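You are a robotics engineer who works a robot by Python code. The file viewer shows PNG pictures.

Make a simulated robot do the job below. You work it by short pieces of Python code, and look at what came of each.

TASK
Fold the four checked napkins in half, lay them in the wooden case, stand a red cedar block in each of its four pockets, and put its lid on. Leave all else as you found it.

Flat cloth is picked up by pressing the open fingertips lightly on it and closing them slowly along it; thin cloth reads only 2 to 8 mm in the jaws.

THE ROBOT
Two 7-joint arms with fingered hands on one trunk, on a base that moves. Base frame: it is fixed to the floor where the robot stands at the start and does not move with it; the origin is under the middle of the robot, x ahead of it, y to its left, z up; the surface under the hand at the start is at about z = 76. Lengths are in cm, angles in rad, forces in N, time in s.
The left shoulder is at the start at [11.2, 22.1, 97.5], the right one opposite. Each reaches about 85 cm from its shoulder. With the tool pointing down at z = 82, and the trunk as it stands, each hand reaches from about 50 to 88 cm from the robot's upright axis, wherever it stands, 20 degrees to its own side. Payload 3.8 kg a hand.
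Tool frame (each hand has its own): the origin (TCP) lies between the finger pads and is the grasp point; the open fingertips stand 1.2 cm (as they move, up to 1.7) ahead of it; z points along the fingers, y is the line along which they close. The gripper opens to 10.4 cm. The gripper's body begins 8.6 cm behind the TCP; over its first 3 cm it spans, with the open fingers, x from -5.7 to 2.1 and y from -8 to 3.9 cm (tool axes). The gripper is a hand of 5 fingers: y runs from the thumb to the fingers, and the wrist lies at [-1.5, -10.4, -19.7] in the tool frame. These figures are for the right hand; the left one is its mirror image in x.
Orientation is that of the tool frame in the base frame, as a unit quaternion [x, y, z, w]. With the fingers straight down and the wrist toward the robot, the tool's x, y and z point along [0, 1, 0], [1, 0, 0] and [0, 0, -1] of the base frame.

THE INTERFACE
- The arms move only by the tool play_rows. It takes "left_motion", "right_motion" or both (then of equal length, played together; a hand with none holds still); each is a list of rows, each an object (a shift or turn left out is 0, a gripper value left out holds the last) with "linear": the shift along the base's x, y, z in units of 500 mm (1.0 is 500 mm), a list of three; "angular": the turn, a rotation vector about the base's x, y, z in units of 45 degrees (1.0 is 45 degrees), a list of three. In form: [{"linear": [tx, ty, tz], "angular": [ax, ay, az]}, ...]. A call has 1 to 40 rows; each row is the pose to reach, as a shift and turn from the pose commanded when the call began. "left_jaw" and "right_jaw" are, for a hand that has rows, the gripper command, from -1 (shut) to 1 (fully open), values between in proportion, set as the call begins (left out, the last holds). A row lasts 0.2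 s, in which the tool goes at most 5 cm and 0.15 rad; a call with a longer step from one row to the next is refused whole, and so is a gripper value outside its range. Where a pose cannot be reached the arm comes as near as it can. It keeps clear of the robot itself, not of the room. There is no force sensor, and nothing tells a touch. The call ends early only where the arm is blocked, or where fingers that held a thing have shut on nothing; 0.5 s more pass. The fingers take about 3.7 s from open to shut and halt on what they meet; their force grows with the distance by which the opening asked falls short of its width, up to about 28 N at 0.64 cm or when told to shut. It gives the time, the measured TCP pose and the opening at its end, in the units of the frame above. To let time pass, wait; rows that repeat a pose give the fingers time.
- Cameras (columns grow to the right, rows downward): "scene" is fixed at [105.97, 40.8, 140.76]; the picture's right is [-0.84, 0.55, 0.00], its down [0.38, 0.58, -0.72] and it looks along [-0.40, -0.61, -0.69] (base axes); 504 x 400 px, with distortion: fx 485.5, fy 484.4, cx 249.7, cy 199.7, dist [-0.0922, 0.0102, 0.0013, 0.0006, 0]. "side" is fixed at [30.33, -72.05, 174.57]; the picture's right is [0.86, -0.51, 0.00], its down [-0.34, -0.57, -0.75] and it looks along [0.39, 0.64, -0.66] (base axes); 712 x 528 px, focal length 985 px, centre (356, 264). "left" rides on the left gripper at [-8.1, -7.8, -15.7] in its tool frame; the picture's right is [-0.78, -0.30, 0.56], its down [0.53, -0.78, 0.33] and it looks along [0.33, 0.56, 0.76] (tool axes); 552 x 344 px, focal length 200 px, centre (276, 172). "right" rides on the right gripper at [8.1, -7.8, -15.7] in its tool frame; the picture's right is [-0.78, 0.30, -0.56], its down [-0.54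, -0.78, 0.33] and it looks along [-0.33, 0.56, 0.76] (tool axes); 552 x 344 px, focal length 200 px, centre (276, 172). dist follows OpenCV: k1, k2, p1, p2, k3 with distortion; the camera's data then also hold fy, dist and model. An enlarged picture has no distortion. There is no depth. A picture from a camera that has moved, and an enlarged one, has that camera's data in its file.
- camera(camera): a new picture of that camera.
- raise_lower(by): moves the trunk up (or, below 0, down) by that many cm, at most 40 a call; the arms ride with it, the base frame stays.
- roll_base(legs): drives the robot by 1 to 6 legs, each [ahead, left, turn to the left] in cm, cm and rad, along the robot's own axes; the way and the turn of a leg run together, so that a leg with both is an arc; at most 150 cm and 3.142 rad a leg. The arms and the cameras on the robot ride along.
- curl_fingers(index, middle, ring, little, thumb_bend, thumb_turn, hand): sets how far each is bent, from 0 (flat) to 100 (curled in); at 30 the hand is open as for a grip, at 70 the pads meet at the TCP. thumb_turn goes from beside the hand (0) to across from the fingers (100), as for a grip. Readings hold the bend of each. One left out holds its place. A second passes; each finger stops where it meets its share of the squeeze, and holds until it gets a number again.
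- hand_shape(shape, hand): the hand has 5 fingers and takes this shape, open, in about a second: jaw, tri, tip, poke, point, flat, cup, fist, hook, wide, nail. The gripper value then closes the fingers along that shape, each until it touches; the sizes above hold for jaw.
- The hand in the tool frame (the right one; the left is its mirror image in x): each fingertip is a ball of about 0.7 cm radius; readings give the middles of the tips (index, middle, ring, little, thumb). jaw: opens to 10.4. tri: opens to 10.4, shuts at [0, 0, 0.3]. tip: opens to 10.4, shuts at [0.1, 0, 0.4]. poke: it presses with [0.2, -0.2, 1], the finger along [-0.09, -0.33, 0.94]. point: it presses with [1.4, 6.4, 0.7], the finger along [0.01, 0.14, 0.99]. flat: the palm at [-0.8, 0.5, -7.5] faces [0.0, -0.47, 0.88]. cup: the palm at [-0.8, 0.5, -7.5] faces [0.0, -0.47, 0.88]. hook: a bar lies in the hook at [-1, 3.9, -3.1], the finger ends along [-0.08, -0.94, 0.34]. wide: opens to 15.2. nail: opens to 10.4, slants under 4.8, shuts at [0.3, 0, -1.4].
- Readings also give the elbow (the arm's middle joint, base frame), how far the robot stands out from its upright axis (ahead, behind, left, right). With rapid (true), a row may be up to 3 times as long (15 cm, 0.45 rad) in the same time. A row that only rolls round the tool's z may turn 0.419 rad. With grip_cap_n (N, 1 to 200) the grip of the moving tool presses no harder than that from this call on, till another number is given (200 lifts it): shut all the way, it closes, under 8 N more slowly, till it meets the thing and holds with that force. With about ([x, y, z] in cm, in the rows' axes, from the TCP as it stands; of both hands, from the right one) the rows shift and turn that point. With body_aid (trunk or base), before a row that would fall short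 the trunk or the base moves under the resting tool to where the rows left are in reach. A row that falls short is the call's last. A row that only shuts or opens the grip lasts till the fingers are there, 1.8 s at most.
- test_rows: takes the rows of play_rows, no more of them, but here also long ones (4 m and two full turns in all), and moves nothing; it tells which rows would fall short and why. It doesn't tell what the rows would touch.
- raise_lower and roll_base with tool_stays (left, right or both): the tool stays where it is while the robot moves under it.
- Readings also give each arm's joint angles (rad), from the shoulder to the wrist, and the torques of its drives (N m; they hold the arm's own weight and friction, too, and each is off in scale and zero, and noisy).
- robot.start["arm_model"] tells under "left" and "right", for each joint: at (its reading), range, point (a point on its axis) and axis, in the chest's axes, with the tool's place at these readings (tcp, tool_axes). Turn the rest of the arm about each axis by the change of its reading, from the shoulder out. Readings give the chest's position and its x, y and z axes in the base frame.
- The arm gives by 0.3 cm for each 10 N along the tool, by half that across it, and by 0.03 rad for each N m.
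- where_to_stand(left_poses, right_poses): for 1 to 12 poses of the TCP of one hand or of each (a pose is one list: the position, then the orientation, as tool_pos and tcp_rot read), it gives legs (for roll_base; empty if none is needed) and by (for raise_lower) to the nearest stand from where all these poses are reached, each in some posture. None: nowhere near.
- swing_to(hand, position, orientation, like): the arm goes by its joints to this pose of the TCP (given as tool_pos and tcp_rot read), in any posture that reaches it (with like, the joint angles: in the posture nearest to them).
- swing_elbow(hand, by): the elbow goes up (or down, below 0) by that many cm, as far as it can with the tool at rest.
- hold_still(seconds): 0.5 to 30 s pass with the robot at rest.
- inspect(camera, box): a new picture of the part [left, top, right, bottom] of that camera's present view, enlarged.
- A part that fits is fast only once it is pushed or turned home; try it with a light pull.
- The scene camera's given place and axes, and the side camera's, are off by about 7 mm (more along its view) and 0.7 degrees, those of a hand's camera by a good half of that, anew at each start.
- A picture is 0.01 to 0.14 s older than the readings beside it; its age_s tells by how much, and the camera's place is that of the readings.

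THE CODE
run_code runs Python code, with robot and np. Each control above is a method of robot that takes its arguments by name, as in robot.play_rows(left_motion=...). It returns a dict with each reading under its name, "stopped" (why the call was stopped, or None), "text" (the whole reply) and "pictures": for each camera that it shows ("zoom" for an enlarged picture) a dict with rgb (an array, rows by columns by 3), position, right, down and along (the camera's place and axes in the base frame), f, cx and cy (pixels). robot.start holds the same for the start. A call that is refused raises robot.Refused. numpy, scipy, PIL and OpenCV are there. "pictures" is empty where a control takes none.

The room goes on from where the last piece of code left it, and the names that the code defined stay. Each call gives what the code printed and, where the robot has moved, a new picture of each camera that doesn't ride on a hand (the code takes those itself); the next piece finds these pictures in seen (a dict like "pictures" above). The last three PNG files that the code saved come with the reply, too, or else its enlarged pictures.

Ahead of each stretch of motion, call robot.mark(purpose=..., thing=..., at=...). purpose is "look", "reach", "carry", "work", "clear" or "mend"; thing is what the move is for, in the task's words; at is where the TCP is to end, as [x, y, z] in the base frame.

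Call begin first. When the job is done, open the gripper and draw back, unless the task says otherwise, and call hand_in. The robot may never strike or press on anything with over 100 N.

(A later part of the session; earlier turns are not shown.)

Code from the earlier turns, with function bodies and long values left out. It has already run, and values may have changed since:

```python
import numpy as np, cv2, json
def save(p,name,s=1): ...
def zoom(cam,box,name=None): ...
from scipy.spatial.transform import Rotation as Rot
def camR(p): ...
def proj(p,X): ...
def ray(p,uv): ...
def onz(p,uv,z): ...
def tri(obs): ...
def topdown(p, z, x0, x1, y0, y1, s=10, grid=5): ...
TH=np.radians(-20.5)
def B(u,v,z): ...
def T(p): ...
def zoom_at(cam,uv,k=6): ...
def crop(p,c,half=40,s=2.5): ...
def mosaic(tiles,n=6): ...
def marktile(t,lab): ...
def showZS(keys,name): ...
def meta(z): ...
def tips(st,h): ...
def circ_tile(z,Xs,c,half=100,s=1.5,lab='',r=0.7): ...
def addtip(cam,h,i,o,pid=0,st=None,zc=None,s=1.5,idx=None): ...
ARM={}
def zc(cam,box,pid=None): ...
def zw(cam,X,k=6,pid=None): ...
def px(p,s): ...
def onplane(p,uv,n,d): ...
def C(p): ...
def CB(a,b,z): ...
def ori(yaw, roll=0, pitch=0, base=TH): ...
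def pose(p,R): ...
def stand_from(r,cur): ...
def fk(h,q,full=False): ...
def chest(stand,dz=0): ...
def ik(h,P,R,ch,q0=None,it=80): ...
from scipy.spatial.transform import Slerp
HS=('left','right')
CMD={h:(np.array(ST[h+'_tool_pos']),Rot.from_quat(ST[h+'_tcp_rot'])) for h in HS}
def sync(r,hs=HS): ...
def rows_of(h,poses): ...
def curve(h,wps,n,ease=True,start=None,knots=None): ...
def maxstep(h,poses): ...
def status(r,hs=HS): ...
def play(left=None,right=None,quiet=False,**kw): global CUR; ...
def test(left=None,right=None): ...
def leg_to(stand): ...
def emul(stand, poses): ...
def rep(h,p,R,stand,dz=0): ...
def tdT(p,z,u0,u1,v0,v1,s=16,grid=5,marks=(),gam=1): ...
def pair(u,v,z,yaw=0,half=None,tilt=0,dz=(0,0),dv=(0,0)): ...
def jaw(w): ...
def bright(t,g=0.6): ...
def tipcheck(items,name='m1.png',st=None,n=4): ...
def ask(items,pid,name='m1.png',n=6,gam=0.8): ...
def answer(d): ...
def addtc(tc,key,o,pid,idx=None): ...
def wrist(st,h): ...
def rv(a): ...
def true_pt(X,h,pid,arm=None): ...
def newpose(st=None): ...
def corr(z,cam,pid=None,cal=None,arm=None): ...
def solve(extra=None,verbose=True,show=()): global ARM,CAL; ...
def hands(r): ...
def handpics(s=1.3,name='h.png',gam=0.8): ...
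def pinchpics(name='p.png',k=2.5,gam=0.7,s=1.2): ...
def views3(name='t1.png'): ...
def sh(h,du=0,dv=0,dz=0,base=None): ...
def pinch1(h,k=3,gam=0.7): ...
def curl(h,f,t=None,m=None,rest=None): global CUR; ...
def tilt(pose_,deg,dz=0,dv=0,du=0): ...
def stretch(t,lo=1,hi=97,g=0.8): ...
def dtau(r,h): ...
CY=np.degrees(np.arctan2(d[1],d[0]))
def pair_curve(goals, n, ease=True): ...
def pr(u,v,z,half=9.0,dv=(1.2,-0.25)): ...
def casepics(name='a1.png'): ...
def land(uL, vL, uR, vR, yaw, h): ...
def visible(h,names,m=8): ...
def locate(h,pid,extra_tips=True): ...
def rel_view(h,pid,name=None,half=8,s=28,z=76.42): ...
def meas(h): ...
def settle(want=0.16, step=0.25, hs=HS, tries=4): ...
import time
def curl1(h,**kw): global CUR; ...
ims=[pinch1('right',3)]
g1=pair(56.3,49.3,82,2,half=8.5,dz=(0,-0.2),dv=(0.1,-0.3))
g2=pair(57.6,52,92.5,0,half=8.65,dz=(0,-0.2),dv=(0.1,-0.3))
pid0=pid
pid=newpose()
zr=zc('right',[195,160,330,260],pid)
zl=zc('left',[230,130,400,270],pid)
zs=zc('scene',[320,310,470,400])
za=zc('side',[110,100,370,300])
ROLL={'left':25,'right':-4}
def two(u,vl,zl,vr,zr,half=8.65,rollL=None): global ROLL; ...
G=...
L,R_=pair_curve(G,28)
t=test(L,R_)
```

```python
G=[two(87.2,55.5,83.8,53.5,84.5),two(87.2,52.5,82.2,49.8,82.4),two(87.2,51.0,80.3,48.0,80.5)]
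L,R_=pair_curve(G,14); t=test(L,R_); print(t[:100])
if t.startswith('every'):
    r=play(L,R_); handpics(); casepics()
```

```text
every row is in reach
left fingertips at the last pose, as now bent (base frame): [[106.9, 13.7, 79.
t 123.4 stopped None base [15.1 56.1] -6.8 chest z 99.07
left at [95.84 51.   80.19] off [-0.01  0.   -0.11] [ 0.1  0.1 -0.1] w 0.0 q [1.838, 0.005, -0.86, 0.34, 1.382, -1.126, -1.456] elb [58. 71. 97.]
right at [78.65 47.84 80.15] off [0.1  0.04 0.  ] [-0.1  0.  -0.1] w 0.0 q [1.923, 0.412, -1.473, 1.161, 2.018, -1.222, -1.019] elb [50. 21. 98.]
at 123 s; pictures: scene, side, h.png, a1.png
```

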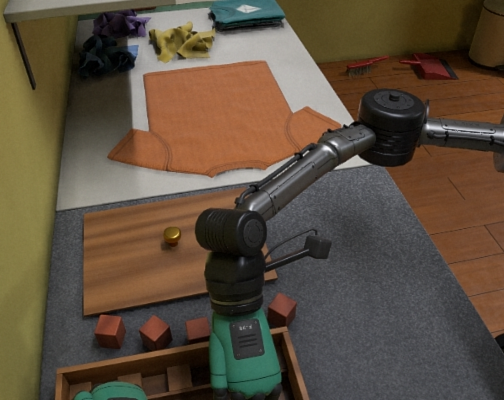

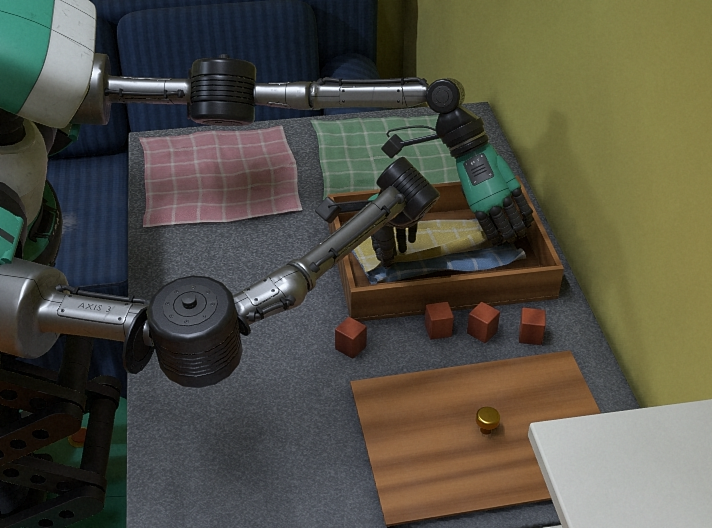

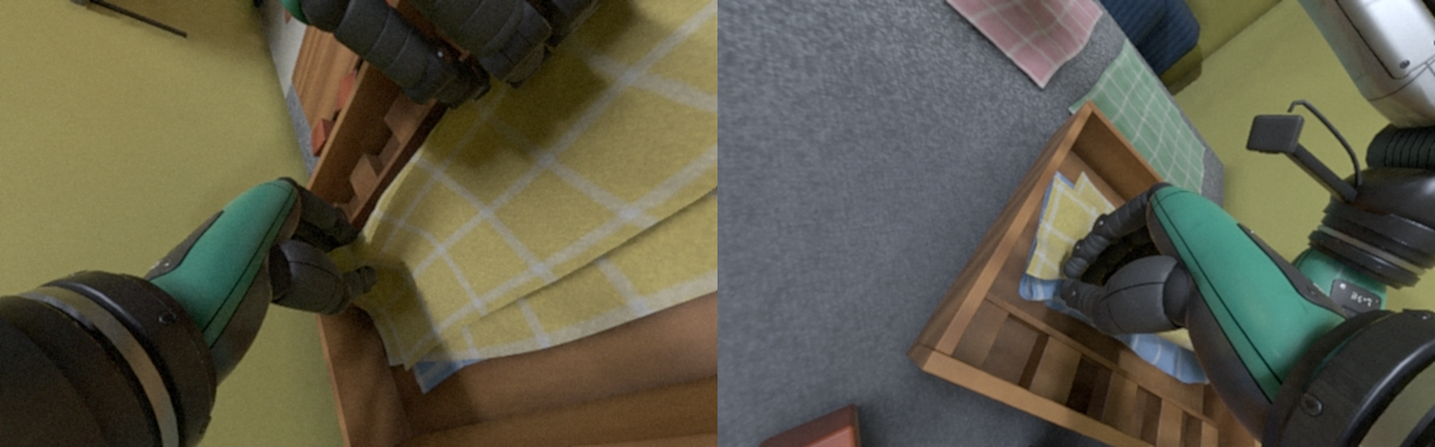

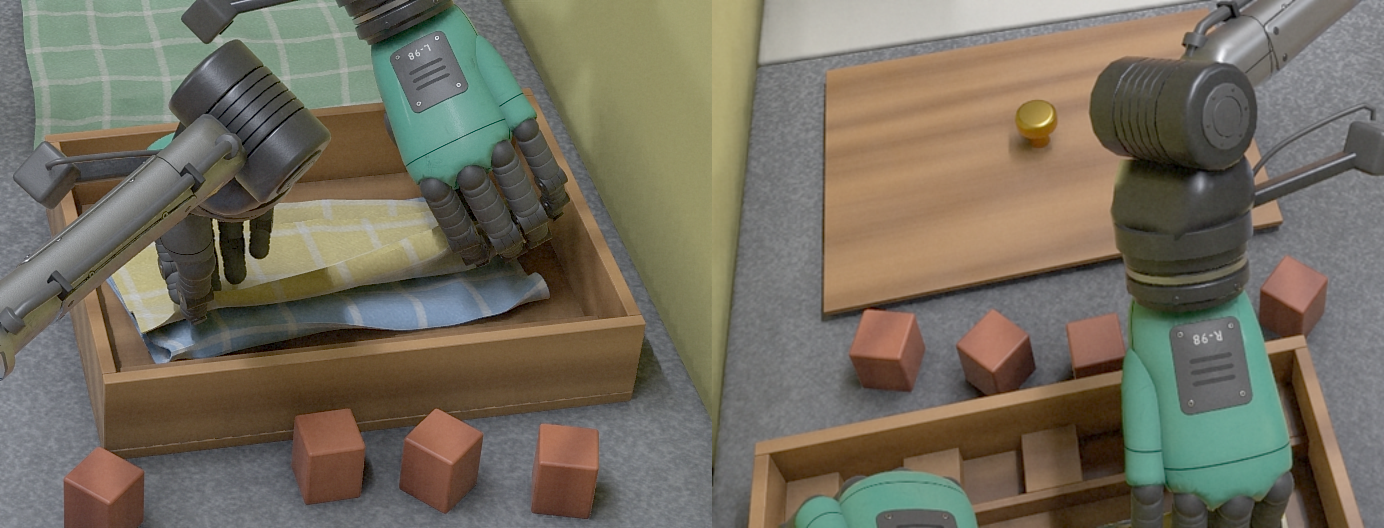

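```python
robot.mark(purpose='clear',thing='folded yellow napkin in the case',at=[float(x) for x in B(74.5,49,87)])
L=[CMD['left']]*3+curve('left',[sh('left',dv=-0.8,dz=1.2),sh('left',du=-0.5,dv=-1.3,dz=4),sh('left',du=-3.5,dz=7,dv=0.5)],8)
R_=[CMD['right']]*3+curve('right',[sh('right',dz=1.2),sh('right',dz=4,dv=-0.8),sh('right',du=-4,dz=7,dv=0)],8)
r=play(L,R_,left_jaw=jaw(3.2),right_jaw=jaw(2.4))
pid=newpose(); ARM['left',pid]=np.zeros(6); ARM['right',pid]=np.r_[B(-0.3,0.4,0.35),0,0,0.025]
handpics(); casepics()
def case_top(name='t1.png',z=77.8,cams=('side','left','right'),pid=None):
    ims=[]
    for c in cams:
        p=zc('side',[310,150,590,340]) if c=='side' else corr(zoom_at(c,proj(robot.camera(camera=c)['pictures'][c],B(87,54,78)),1.5),c,pid)
        ims.append(tdT(p,z,70,104,42,66,18,grid=2,gam=0.8))
    save(np.hstack(ims),name)
case_top(pid=pid)
```

```text
t 126.5 stopped None base [15.1 56.1] -6.8 chest z 98.92
left at [92.33 51.61 87.3 ] off [-0.02  0.11  0.  ] [ 0.2 -0.1  0.1] w 3.2 q [1.855, 0.25, -1.025, 0.843, 1.471, -1.206, -1.126] elb [58. 78. 97.]
right at [74.61 47.84 87.19] off [0.06 0.04 0.04] [ 0.2 -0.2  0.1] w 2.3 q [2.037, 0.518, -1.438, 1.365, 2.049, -1.272, -0.862] elb [ 49.  18. 100.]
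at 126 s; pictures: scene, side, h.png, a1.png, t1.png
```

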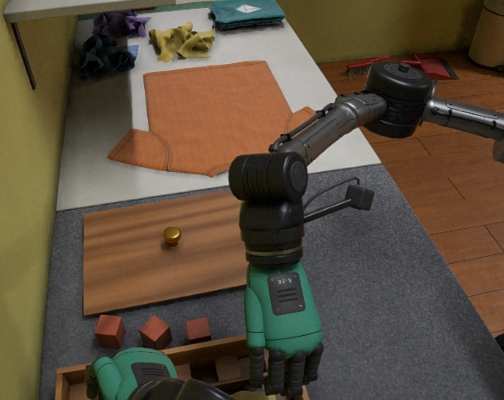

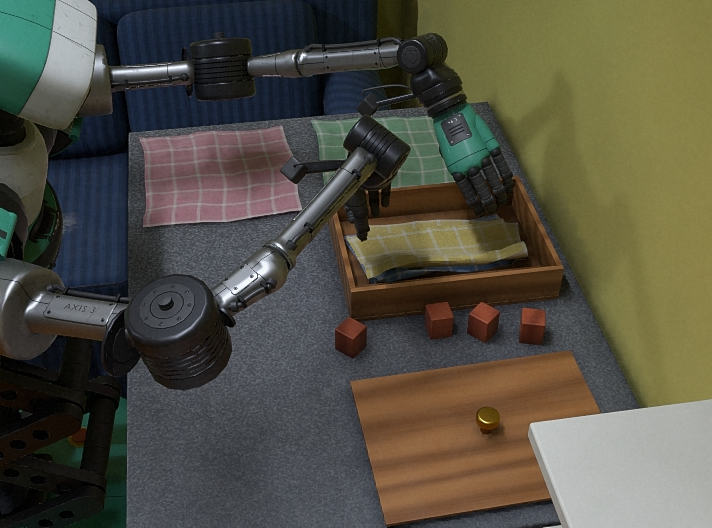

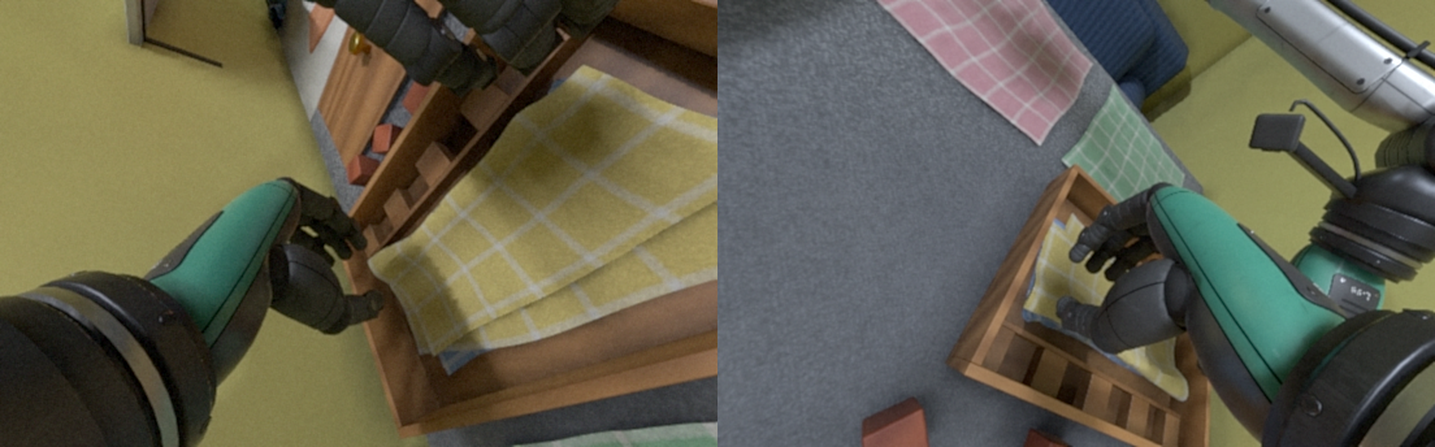

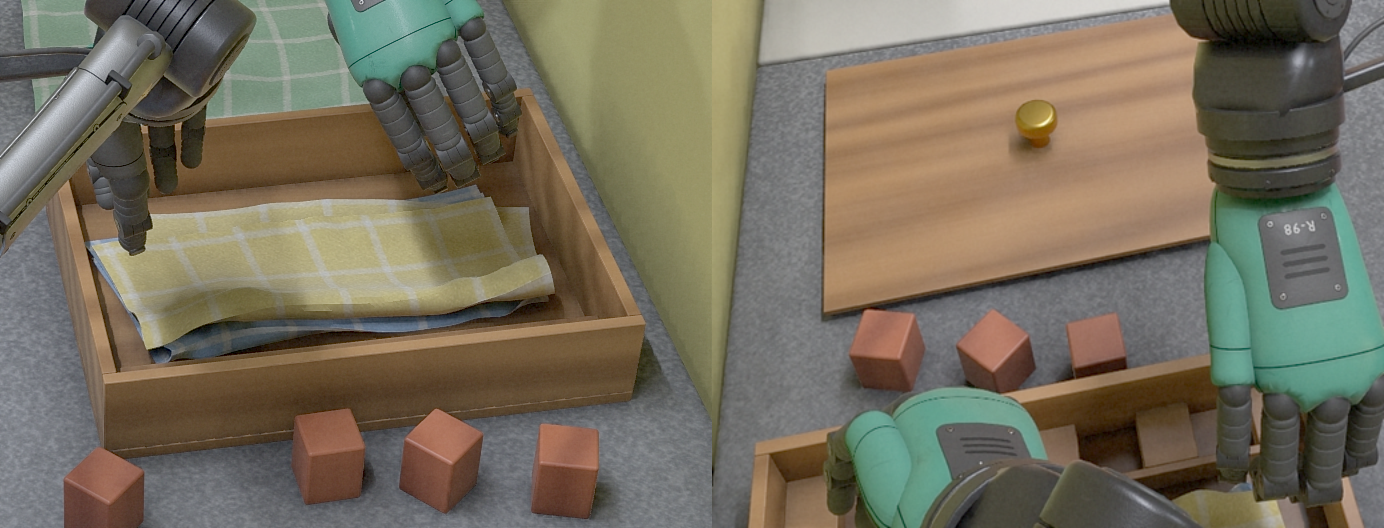

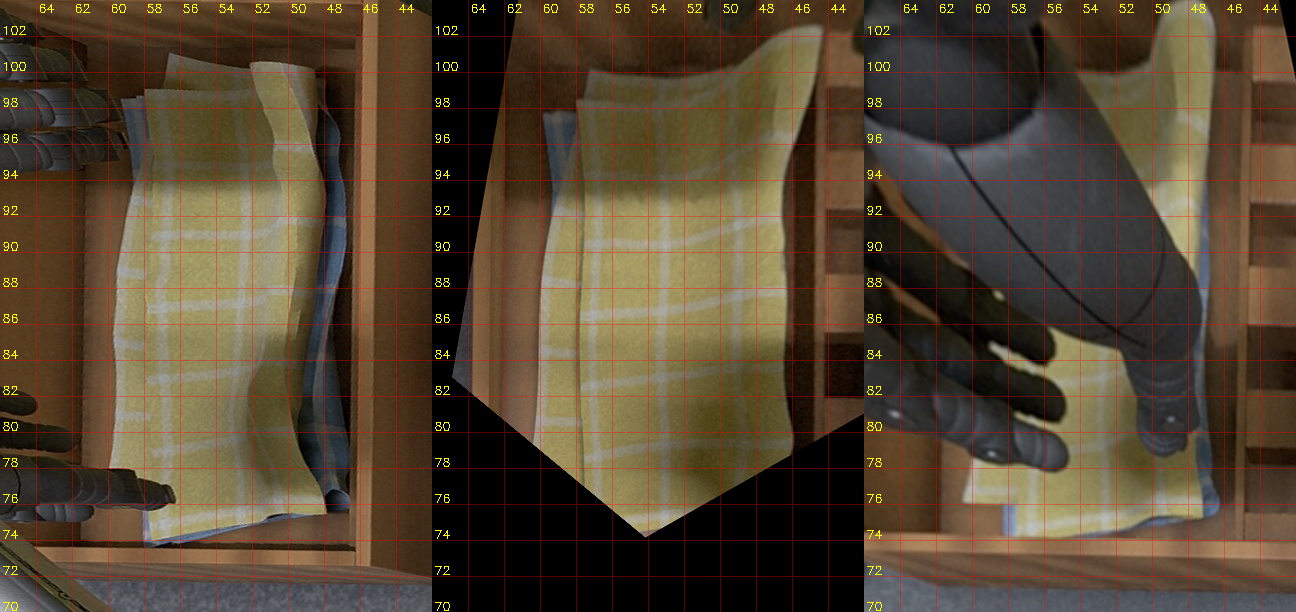

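```python
NOW=(15.1,56.1,-6.8)
ROLL={'left':4,'right':0}; PIT={'left':-0.6,'right':0.8}
g=pair(56.1,80,78,-1,half=8.6); g1=pair(60,75,86,-1,half=8.6)
print(test([g1['left'],g['left']],[g1['right'],g['right']])[:400])
for h in HS: print(rep(h,np.round(T(g[h][0]),1),g[h][1],NOW))
for stand in[(16,70,-4),(17,72,0),(17,68,3),(17,64,5),(17,60,5)]:
    print(stand)
    ROLL={'left':15,'right':-3}
    for (u_,v_,z_,yw_) in((85.9,79.5,77.5,-4.5),(87,66.5,90,0),(87,50,81,0)):
        g=pair(u_,v_,z_,yw_,half=8.6)
        for h in HS: print('  ',rep(h,np.round(T(g[h][0]),1),g[h][1],stand)[:75])
```

```text
every row is in reach
left fingertips at the last pose, as now bent (base frame): [[87.2, 50.2, 77.5], [88.7, 49.5, 77.6], [90.2, 49.0, 78.2], [91.5, 48.3, 79.5], [89.5, 54.4, 77.6]]
right fingertips at the last pose, as now bent (base frame): [[72.8, 60.5, 77.7], [74.4, 59.9, 77.7], [76.0, 59.3, 78.1], [77.4, 58.8, 79.3], [71.9, 56.6, 77.7]]
l [64.7 79.8 78. ] err 0.0 0 q [ 1.16  1.54 -0.78  1.99  2.11 -1.22 -1.15] elb [ 36. 105.  97.] wr [65. 90. 98.]
r [47.5 80.2 78. ] err 0.0 0 q [ 1.56 -0.19 -1.35  1.74  1.13 -1.26  0.16] elb [50. 38. 88.] wr [49. 69. 98.]
(16, 70, -4)
   l [94.5 78.8 77.5] err 0.9 1 q [ 1.9   0.08 -0.96  0.09  1.63 -1.37 -1.74] 
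   r [77.3 80.2 77.5] err 0.0 0 q [ 1.65  0.03 -1.1   1.08  1.45 -1.25 -0.67] 
   l [95.6 66.5 90. ] err 3.3 2 q [ 2.08 -0.1  -0.98  0.13  1.57 -1.34 -1.39] 
   r [78.4 66.5 90. ] err 0.0 0 q [ 1.83  0.28 -0.97  1.13  1.68 -1.55 -0.82] 
   l [95.6 50.  81. ] err 8.0 3 q [ 1.91 -0.35 -0.99  0.08  1.46 -1.06 -1.28] 
   r [78.4 50.  81. ] err 0.0 0 q [ 1.63  0.63 -0.95  1.22  1.76 -1.56 -1.12] 
(17, 72, 0)
   l [94.5 78.8 77.5] err 1.6 1 q [ 1.9  -0.03 -0.99  0.08  1.65 -1.34 -1.71] 
   r [77.3 80.2 77.5] err 0.0 0 q [ 1.6   0.24 -1.08  1.31  1.45 -1.27 -0.58] 
   l [95.6 66.5 90. ] err 4.5 2 q [ 2.08 -0.23 -0.95  0.08  1.54 -1.31 -1.38] 
   r [78.4 66.5 90. ] err 0.0 0 q [ 1.78  0.48 -0.94  1.32  1.71 -1.56 -0.76] 
   l [95.6 50.  81. ] err 12.1 9 q [ 1.9  -0.35 -1.04  0.08  1.48 -1.02 -1.24]
   r [78.4 50.  81. ] err 0.0 0 q [ 1.57  0.82 -0.9   1.35  1.81 -1.56 -1.11] 
(17, 68, 3)
   l [94.5 78.8 77.5] err 2.4 1 q [ 1.9  -0.03 -0.99  0.08  1.66 -1.37 -1.75] 
   r [77.3 80.2 77.5] err 0.0 0 q [ 1.61  0.21 -1.09  1.29  1.41 -1.25 -0.53] 
   l [95.6 66.5 90. ] err 4.8 2 q [ 2.08 -0.22 -0.94  0.08  1.56 -1.33 -1.42] 
   r [78.4 66.5 90. ] err 0.0 0 q [ 1.77  0.48 -0.94  1.35  1.68 -1.53 -0.69] 
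   l [95.6 50.  81. ] err 11.7 9 q [ 1.91 -0.35 -1.03  0.08  1.5  -1.05 -1.29]
   r [78.4 50.  81. ] err 0.0 0 q [ 1.54  0.86 -0.89  1.45  1.8  -1.51 -1.02] 
(17, 64, 5)
   l [94.5 78.8 77.5] err 3.1 2 q [ 1.9  -0.01 -0.99  0.09  1.66 -1.4  -1.8 ] 
   r [77.3 80.2 77.5] err 0.0 0 q [ 1.62  0.15 -1.1   1.23  1.37 -1.23 -0.49] 
   l [95.6 66.5 90. ] err 4.8 2 q [ 2.08 -0.2  -0.95  0.08  1.57 -1.36 -1.47] 
   r [78.4 66.5 90. ] err 0.0 0 q [ 1.78  0.44 -0.95  1.35  1.64 -1.51 -0.63] 
   l [95.6 50.  81. ] err 10.2 7 q [ 1.91 -0.35 -1.02  0.08  1.52 -1.08 -1.34]
   r [78.4 50.  81. ] err 0.0 0 q [ 1.53  0.86 -0.89  1.51  1.78 -1.47 -0.94] 
(17, 60, 5)
   l [94.5 78.8 77.5] err 3.2 2 q [ 1.89  0.06 -0.99  0.12  1.68 -1.43 -1.83] 
   r [77.3 80.2 77.5] err 0.0 0 q [ 1.65  0.02 -1.11  1.08  1.35 -1.2  -0.5 ] 
   l [95.6 66.5 90. ] err 4.4 2 q [ 2.08 -0.14 -0.95  0.08  1.59 -1.4  -1.52] 
   r [78.4 66.5 90. ] err 0.0 0 q [ 1.8   0.33 -0.97  1.28  1.6  -1.48 -0.6 ] 
   l [95.6 50.  81. ] err 7.2 4 q [ 1.92 -0.35 -0.99  0.08  1.52 -1.13 -1.4 ] 
   r [78.4 50.  81. ] err 0.0 0 q [ 1.55  0.78 -0.92  1.51  1.73 -1.44 -0.86]
at 126 s; pictures: scene, side
```

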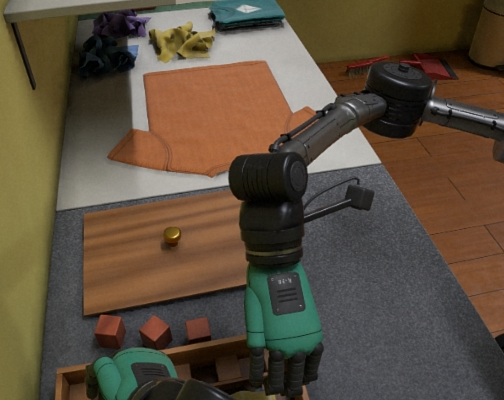

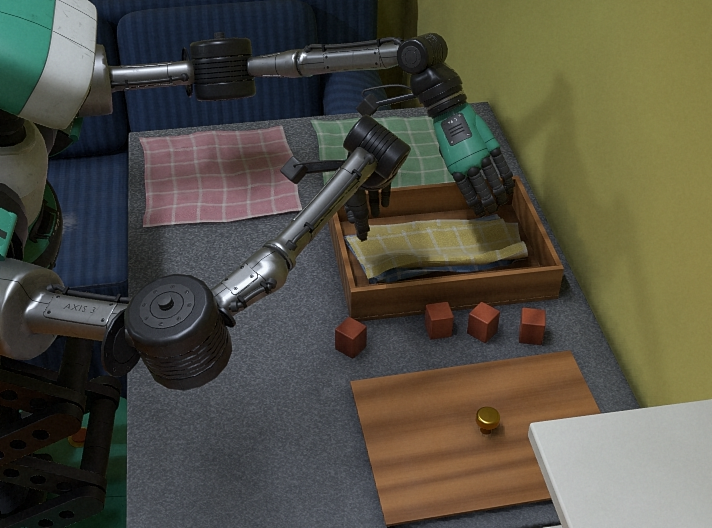

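```python
robot.mark(purpose='mend',thing='yellow napkin: square its upper half with one stroke',at=[float(x) for x in B(80.5,57.2,78.8)])
r=robot.hand_shape(shape='poke',hand='right'); CUR=r; print(r['right_fingertips'],r['right_bend'])
ROLL={'left':4,'right':0}; PIT={'left':-0.6,'right':0}
g=pair(56.1,80,80,-1,half=8.6); Rp=pair(0,0,0,0)['right'][1]
L=curve('left',[(B(80,68,87),Slerp([0,1],Rot.concatenate([CMD['left'][1],g['left'][1]]))(0.5)),(B(64.7,80.1,80),g['left'][1])],18)
R_=[CMD['right']]*4+curve('right',[(B(79.3,53,85),Rp),(B(79.8,54.9,80.2),Rp)],14)
print(maxstep('left',L)); t=test(L,R_); print(t[:100])
if t.startswith('every'):
    r=play(L,R_,left_jaw=jaw(8.5)); FREE=r; print(T(tips(r,'right')))
    casepics(); save(pinch1('right',1.8),'p.png',1.5)
```

```text
[[0.15, 0.44, 0.52], [-0.9, -0.42, -4.47], [-2.52, -0.74, -5.24], [-3.93, -0.87, -5.68], [1.02, 0.08, -3.97]] [68.0, 91.0, 93.0, 93.0, 100.0, 96.0]
(np.float64(2.9), 0.027)
every row is in reach
left fingertips at the last pose, as now bent (base frame): [[87.3, 50.5, 79.5
t 132.2 stopped None base [15.1 56.1] -6.8 chest z 99.02
left at [64.67 80.09 79.97] off [-0.03 -0.01 -0.03] [-0.  -0.1 -0.1] w 8.76 q [1.183, 1.552, -0.749, 1.988, 2.138, -1.265, -1.136] elb [ 36. 105.  97.]
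right at [79.86 54.99 80.25] off [0.06 0.09 0.05] [-0.1 -0.1 -0.2] w 0.0 q [1.937, 0.136, -1.475, 0.862, 2.044, -1.279, -1.021] elb [53. 28. 98.]
[[79.641 55.11  79.889]
 [80.777 54.554 84.953]
 [82.373 54.168 85.797]
 [83.512 54.055 86.36 ]
 [79.249 54.699 84.419]]
at 132 s; pictures: scene, side, a1.png, p.png
```

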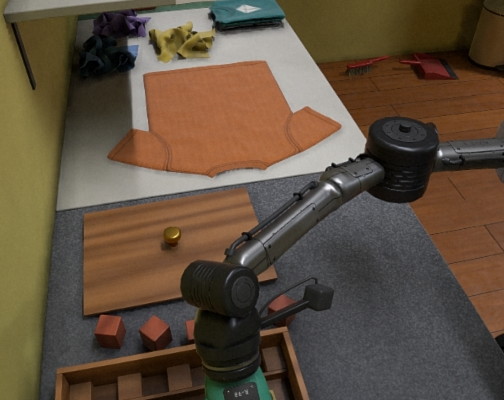

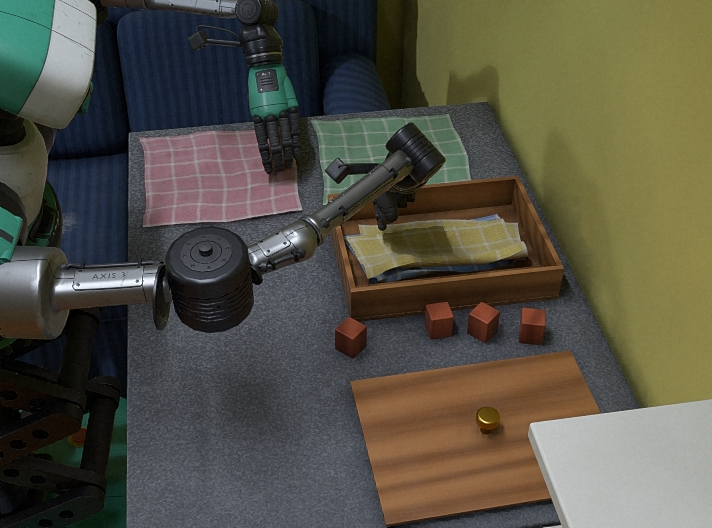

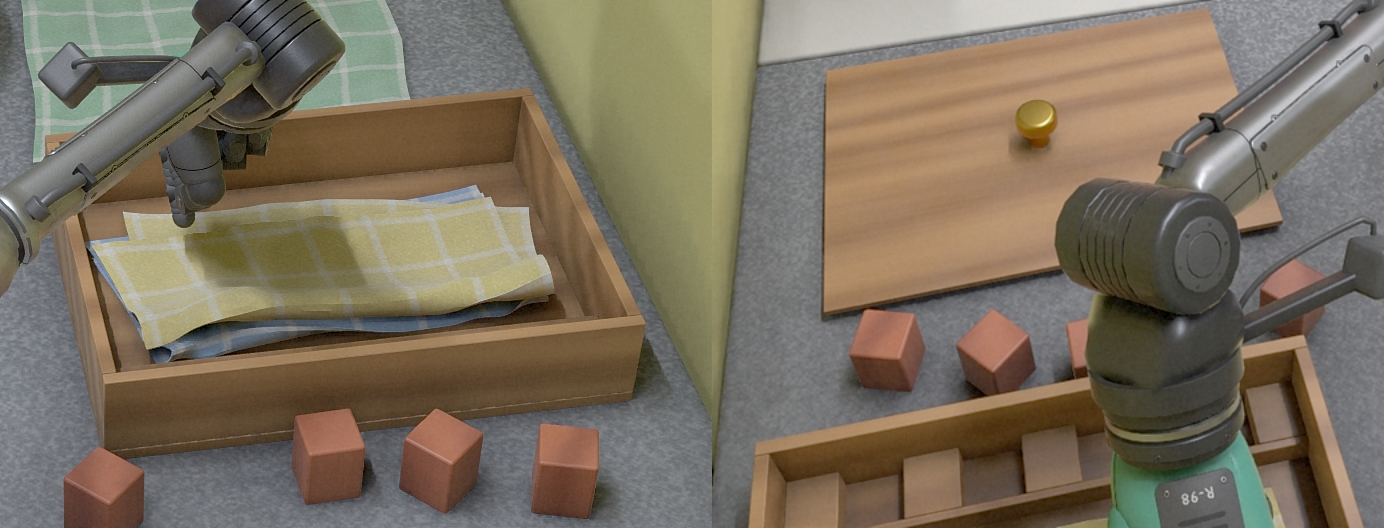

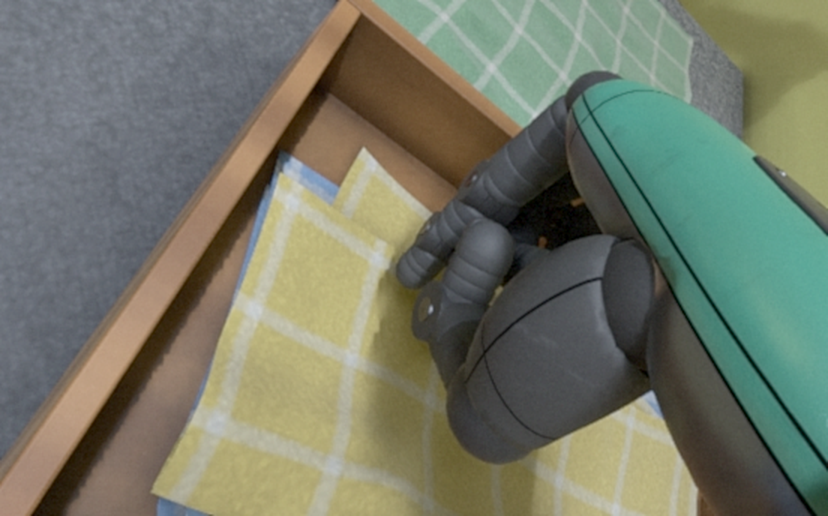

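```python
p0=sh('right',dz=-1.95)
r=play(None,curve('right',[p0],4)+curve('right',[sh('right',du=0.55,dv=1.1,base=p0)],4,start=p0),quiet=True); status(r,['right']); dtau(r,'right')
time.sleep(0.4); casepics(); save(pinch1('right',1.8),'p.png',1.5)
```

```text
t 134.4 stopped None base [15.1 56.1] -6.8 chest z 99.02
right at [80.4  56.11 78.27] off [0.05 0.11 0.02] [-0.2 -0.2 -0.1] w 0.0 q [1.904, 0.08, -1.47, 0.789, 2.023, -1.265, -1.052] elb [53. 30. 97.]
   dtau [ 0.34  0.57 -0.59  0.38 -0.06  0.02  0.03] tips z [77.91 82.97 83.82 84.38 82.44]
at 134 s; pictures: scene, side, a1.png, p.png
```

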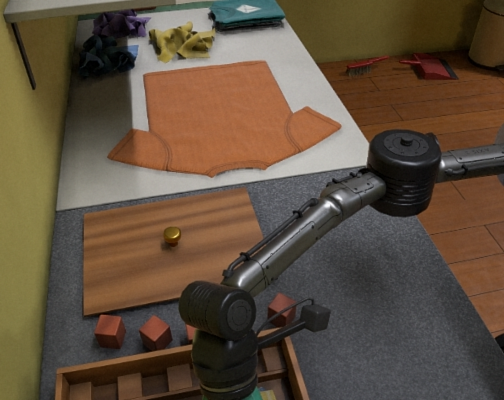

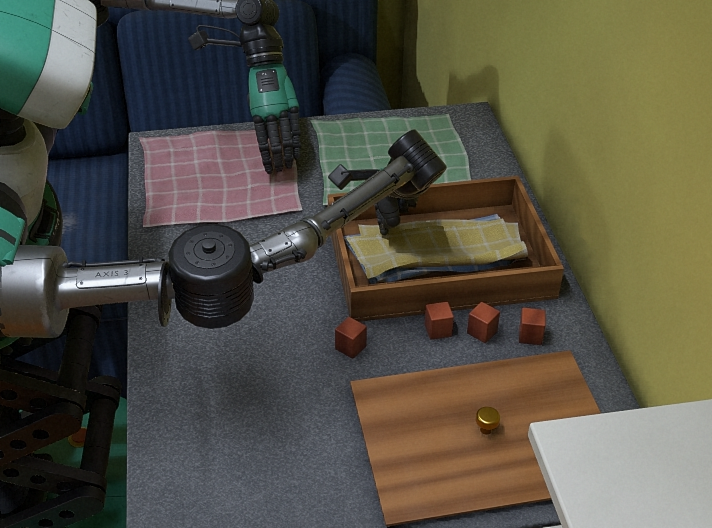

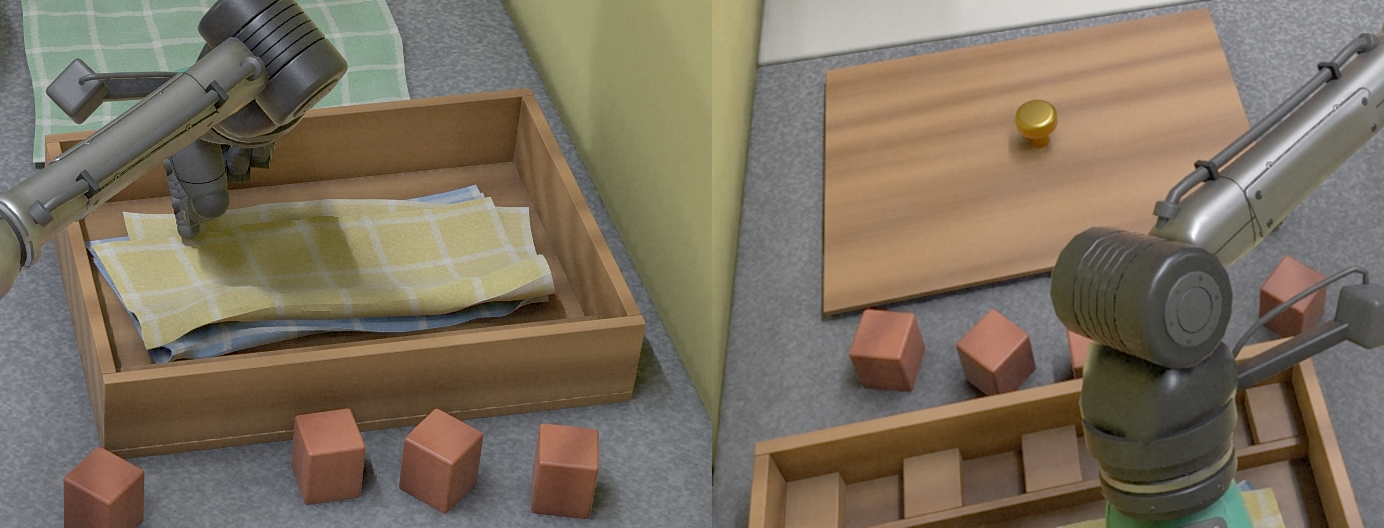

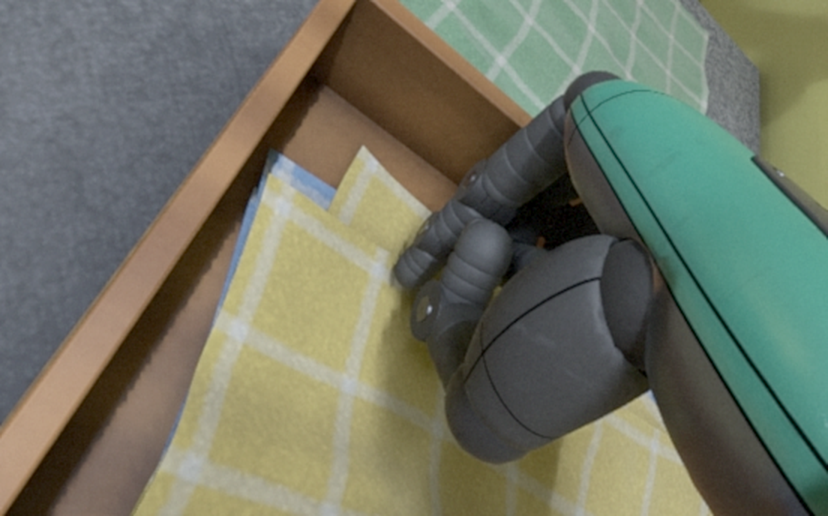

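```python
FREE=r
r=play(None,curve('right',[sh('right',dz=-0.4,dv=-0.4,du=-0.2)],3),quiet=True); status(r,['right']); dtau(r,'right')
if r['right_tool_pos'][2]-CMD['right'][0][2]<0.07:
    r=play(None,[sh('right',dz=-0.25)]*2,quiet=True); status(r,['right']); dtau(r,'right')
r=play(None,curve('right',[sh('right',du=0.55,dv=1.1)],4),quiet=True); status(r,['right']); dtau(r,'right')
time.sleep(0.4); casepics(); save(pinch1('right',1.8),'p.png',1.5)
```

```text
t 135.2 stopped None base [15.1 56.1] -6.8 chest z 99.02
right at [80.19 55.69 77.87] off [0.04 0.09 0.02] [-0.2 -0.2 -0.2] w 0.0 q [1.895, 0.103, -1.47, 0.82, 2.018, -1.258, -1.045] elb [53. 29. 97.]
   dtau [-0.02 -0.8   0.53 -0.29  0.12 -0.08 -0.05] tips z [77.51 82.57 83.42 83.98 82.04]
t 135.8 stopped None base [15.1 56.1] -6.8 chest z 99.02
right at [80.22 55.7  77.69] off [0.07 0.1  0.09] [-0.2 -0.2 -0.2] w 0.0 q [1.892, 0.099, -1.47, 0.817, 2.016, -1.257, -1.049] elb [53. 29. 97.]
   dtau [-0.45 -0.71 -0.15 -0.21 -0.05 -0.14 -0.03] tips z [77.33 82.39 83.24 83.8  81.86]
t 137.1 stopped None base [15.1 56.1] -6.8 chest z 99.02
right at [80.72 56.82 77.61] off [0.02 0.12 0.01] [-0.2 -0.2 -0.2] w 0.0 q [1.892, 0.038, -1.463, 0.733, 2.014, -1.267, -1.072] elb [53. 31. 97.]
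   dtau [-0.26 -0.7   0.16 -0.21  0.06 -0.18 -0.08] tips z [77.38 82.31 83.16 83.72 81.71]
at 137 s; pictures: scene, side, a1.png, p.png
```

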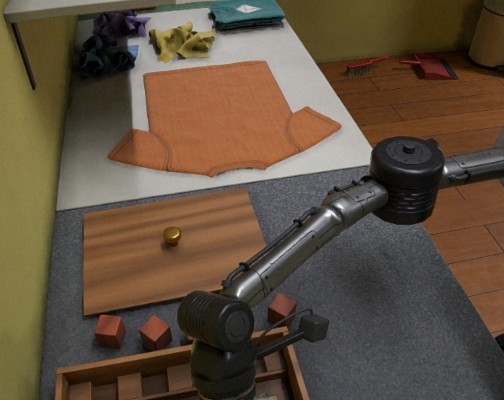

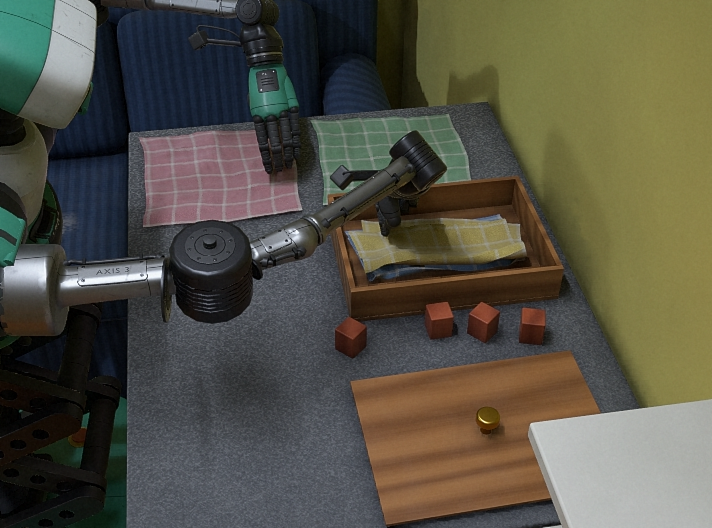

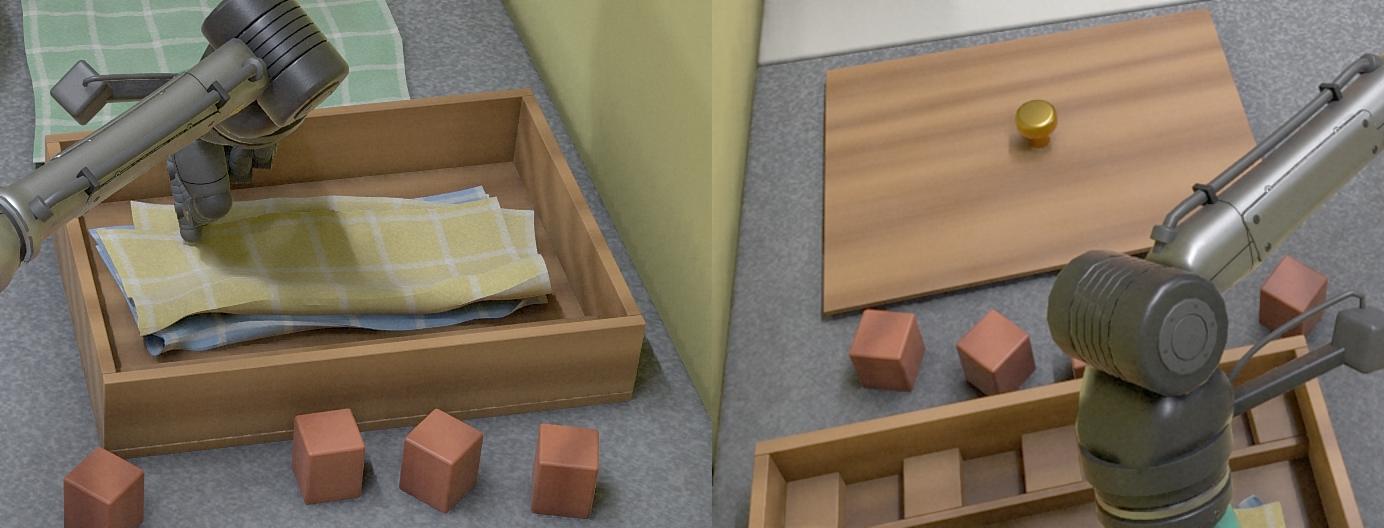

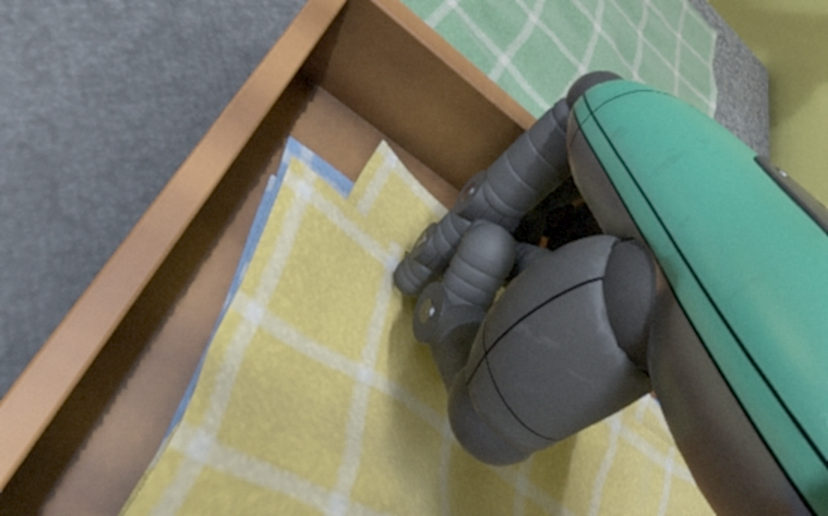

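```python
ROLL={'left':4,'right':0}; PIT={'left':-0.6,'right':1.2}
g=pair(56.1,80,80,-1,half=8.6)
robot.mark(purpose='reach',thing='pink checked napkin',at=[float(x) for x in B(47.6,79.7,77)])
R_=curve('right',[sh('right',dz=4),(B(74,56,86),Rp),(B(52,66,86),Rp),(B(47.6,76,83),g['right'][1])],20)
print(maxstep('right',R_)); t=test(None,R_); print(t[:100])
if t.startswith('every'):
    r=play(None,R_,quiet=True)
    r=robot.hand_shape(shape='jaw',hand='right'); CUR=r
    r=play(curve('left',[(B(64.7,80.1,78.8),g['left'][1])],7),curve('right',[(B(47.6,79.6,78.8),g['right'][1])],7),right_jaw=jaw(8.6)); hands(r); FREE=r
    pid=newpose(); it=visible('left',['pFL','pFR','cnl','cnr','cfr','lidA','lidD','gNL'])+visible('right',['pNL','pNR','pFL','pFR','gNL']); print(it); ask(it,pid)
    case_top(cams=('side',))
```

```text
(np.float64(3.61), 0.006)
every row is in reach
right fingertips at the last pose, as now bent (base frame): [[70.9, 54.5, 82.
t 144.4 stopped None base [15.1 56.1] -6.8 chest z 99.1
left at [64.72 80.14 78.8 ] off [0.02 0.04 0.  ] [-0.1  0.1 -0.1] w 8.76 q [1.164, 1.552, -0.766, 1.984, 2.129, -1.239, -1.155] elb [ 35. 105.  97.]
right at [47.59 79.68 78.82] off [-0.01  0.08  0.02] [-0.  -0.   0.2] w 8.81 q [2.053, -0.133, -1.62, 1.765, 1.489, -0.84, 0.295] elb [ 53.  36. 101.]
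left [[-0.62, 4.98, 0.43], [1.09, 5.02, 0.43], [2.71, 4.92, 0.02], [4.25, 5.05, -1.48], [0.03, -5.07, 0.34]] [37.0, 37.0, 37.0, 38.0, 36.0, 98.0] [7.76, 7.19, 6.8, 0.95, 0.86, 0.6, -0.12]
right [[0.58, 5.02, 0.39], [-1.13, 4.99, 0.41], [-2.76, 5.01, 0.0], [-4.37, 5.1, -1.57], [-0.02, -5.07, 0.17]] [37.0, 37.0, 37.0, 37.0, 36.0, 98.0] [11.32, 1.63, 8.79, -0.61, -0.25, 0.86, -0.01]
[('left', 'cnl'), ('left', 'cnr'), ('left', 'cfr'), ('left', 'lidA'), ('left', 'lidD'), ('right', 'pNL')]
at 144 s; pictures: scene, side, m1.png, t1.png
```

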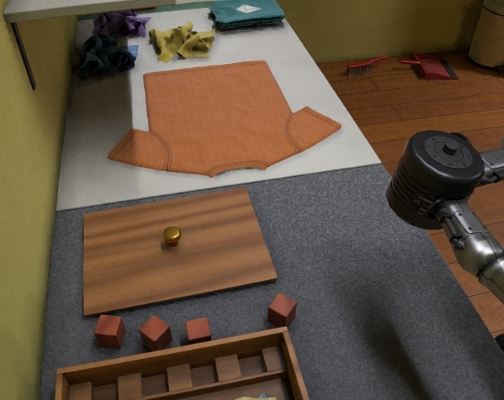

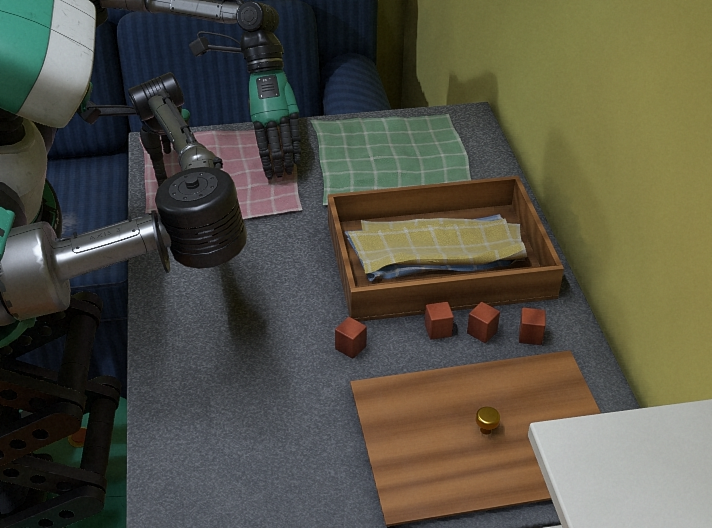

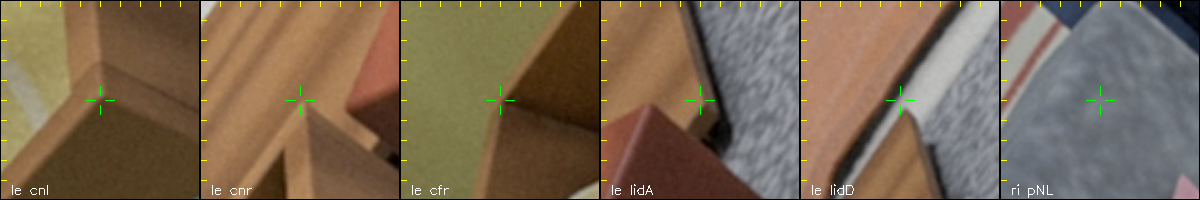

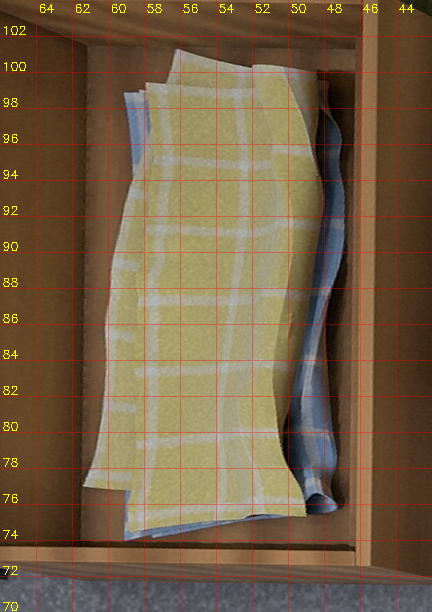

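```python
robot.mark(purpose='mend',thing='yellow napkin: hold its lower half and draw the upper half square',at=[float(x) for x in B(77.5,55.2,78.2)])
def Lori(yaw,tiltdeg,roll=0):
    R=Rot.from_euler('z',TH+np.radians(yaw))*Rot.from_matrix(np.array([[0,1,0],[1,0,0],[0,0,-1.]]).T)*Rot.from_euler('y',np.radians(roll))
    return R*Rot.from_euler('x',np.radians(tiltdeg))
Rq=Lori(-101,-2.5)
print('tips z if tilted',T(Rq.apply([[1.1,2.7,0.42],[0,-5.6,0.25]])))
thumb=np.array([0,-5.6,0.25]); tgt=B(78.4,60.5,80.0)
Pq=tgt-Rq.apply(thumb); print(T(Pq))
L=curve('left',[(B(65.5,76,85.5),CMD['left'][1]),(B(76,57.5,86.5),Rq),(Pq+[0,0,4.5],Rq)],14); print(maxstep('left',L)); print(test(L+[(Pq,Rq)])[:100])
```

```text
tips z if tilted [[ 0.562 -2.876 -0.302]
 [ 1.065  5.481 -0.494]]
[77.335 55.019 80.494]
(np.float64(3.33), 0.028)
every row is in reach
left fingertips at the last pose, as now bent (base frame): [[88.6, 20.5, 80.2
at 144 s; pictures: scene, side
```

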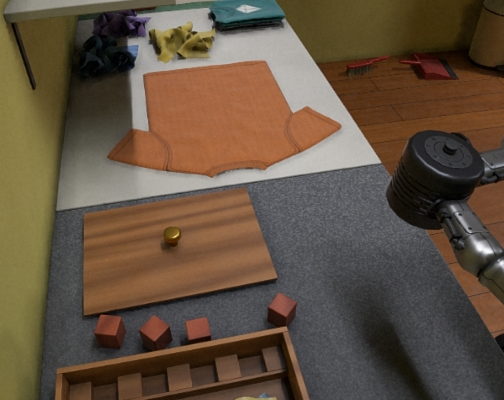

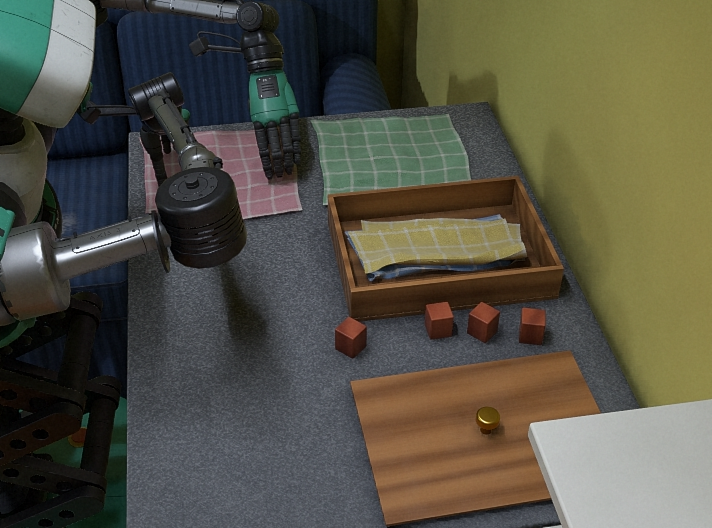

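```python
r=play(L,None,quiet=True)
r=curl1('left',index=90,middle=55,ring=90,little=90,thumb_bend=33)
r=play(curve('left',[(Pq+[0,0,-0.6],Rq)],7),None,quiet=True); status(r,['left']); FREE=r; print(T(tips(r,'left')))
pid=newpose(); ARM['left',pid]=np.zeros(6)
b=robot.camera(camera='left')['pictures']['left']; zz=corr(zoom_at('left',proj(b,tips(r,'left')[[1,4]].mean(0)),1.8),'left',pid)
X=T(tips(r,'left'))
save(tdT(zz,77.2,71,86,46,66,36,grid=1,marks=[X[1],X[4]],gam=0.7),'t1.png'); save(bright(np.asarray(zz['rgb'])),'p.png',1.4); casepics()
```

```text
curl left {'index': 90, 'middle': 55, 'ring': 90, 'little': 90, 'thumb_bend': 33} t 148.8 None off [ 0.01  0.02 -0.02] w 4.21 [[-0.62, 0.08, -0.34], [1.14, 2.59, 0.32], [2.6, 0.38, -0.84], [4.01, 0.49, -1.09], [0.09, -5.58, 0.19]] [74.0, 55.0, 74.0, 71.0, 35.0, 99.0]
t 150.7 stopped None base [15.1 56.1] -6.8 chest z 98.96
left at [77.32 55.04 79.88] off [-0.01  0.02 -0.01] [ 0.2 -0.1 -0.3] w 3.86 q [1.646, 0.517, -1.044, 1.281, 1.777, -1.456, -0.958] elb [56. 86. 91.]
[[77.292 56.959 83.229]
 [77.928 52.27  79.663]
 [80.019 56.423 84.211]
 [80.913 55.889 82.985]
 [78.499 60.486 79.471]]
at 151 s; pictures: scene, side, t1.png, p.png, a1.png
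```

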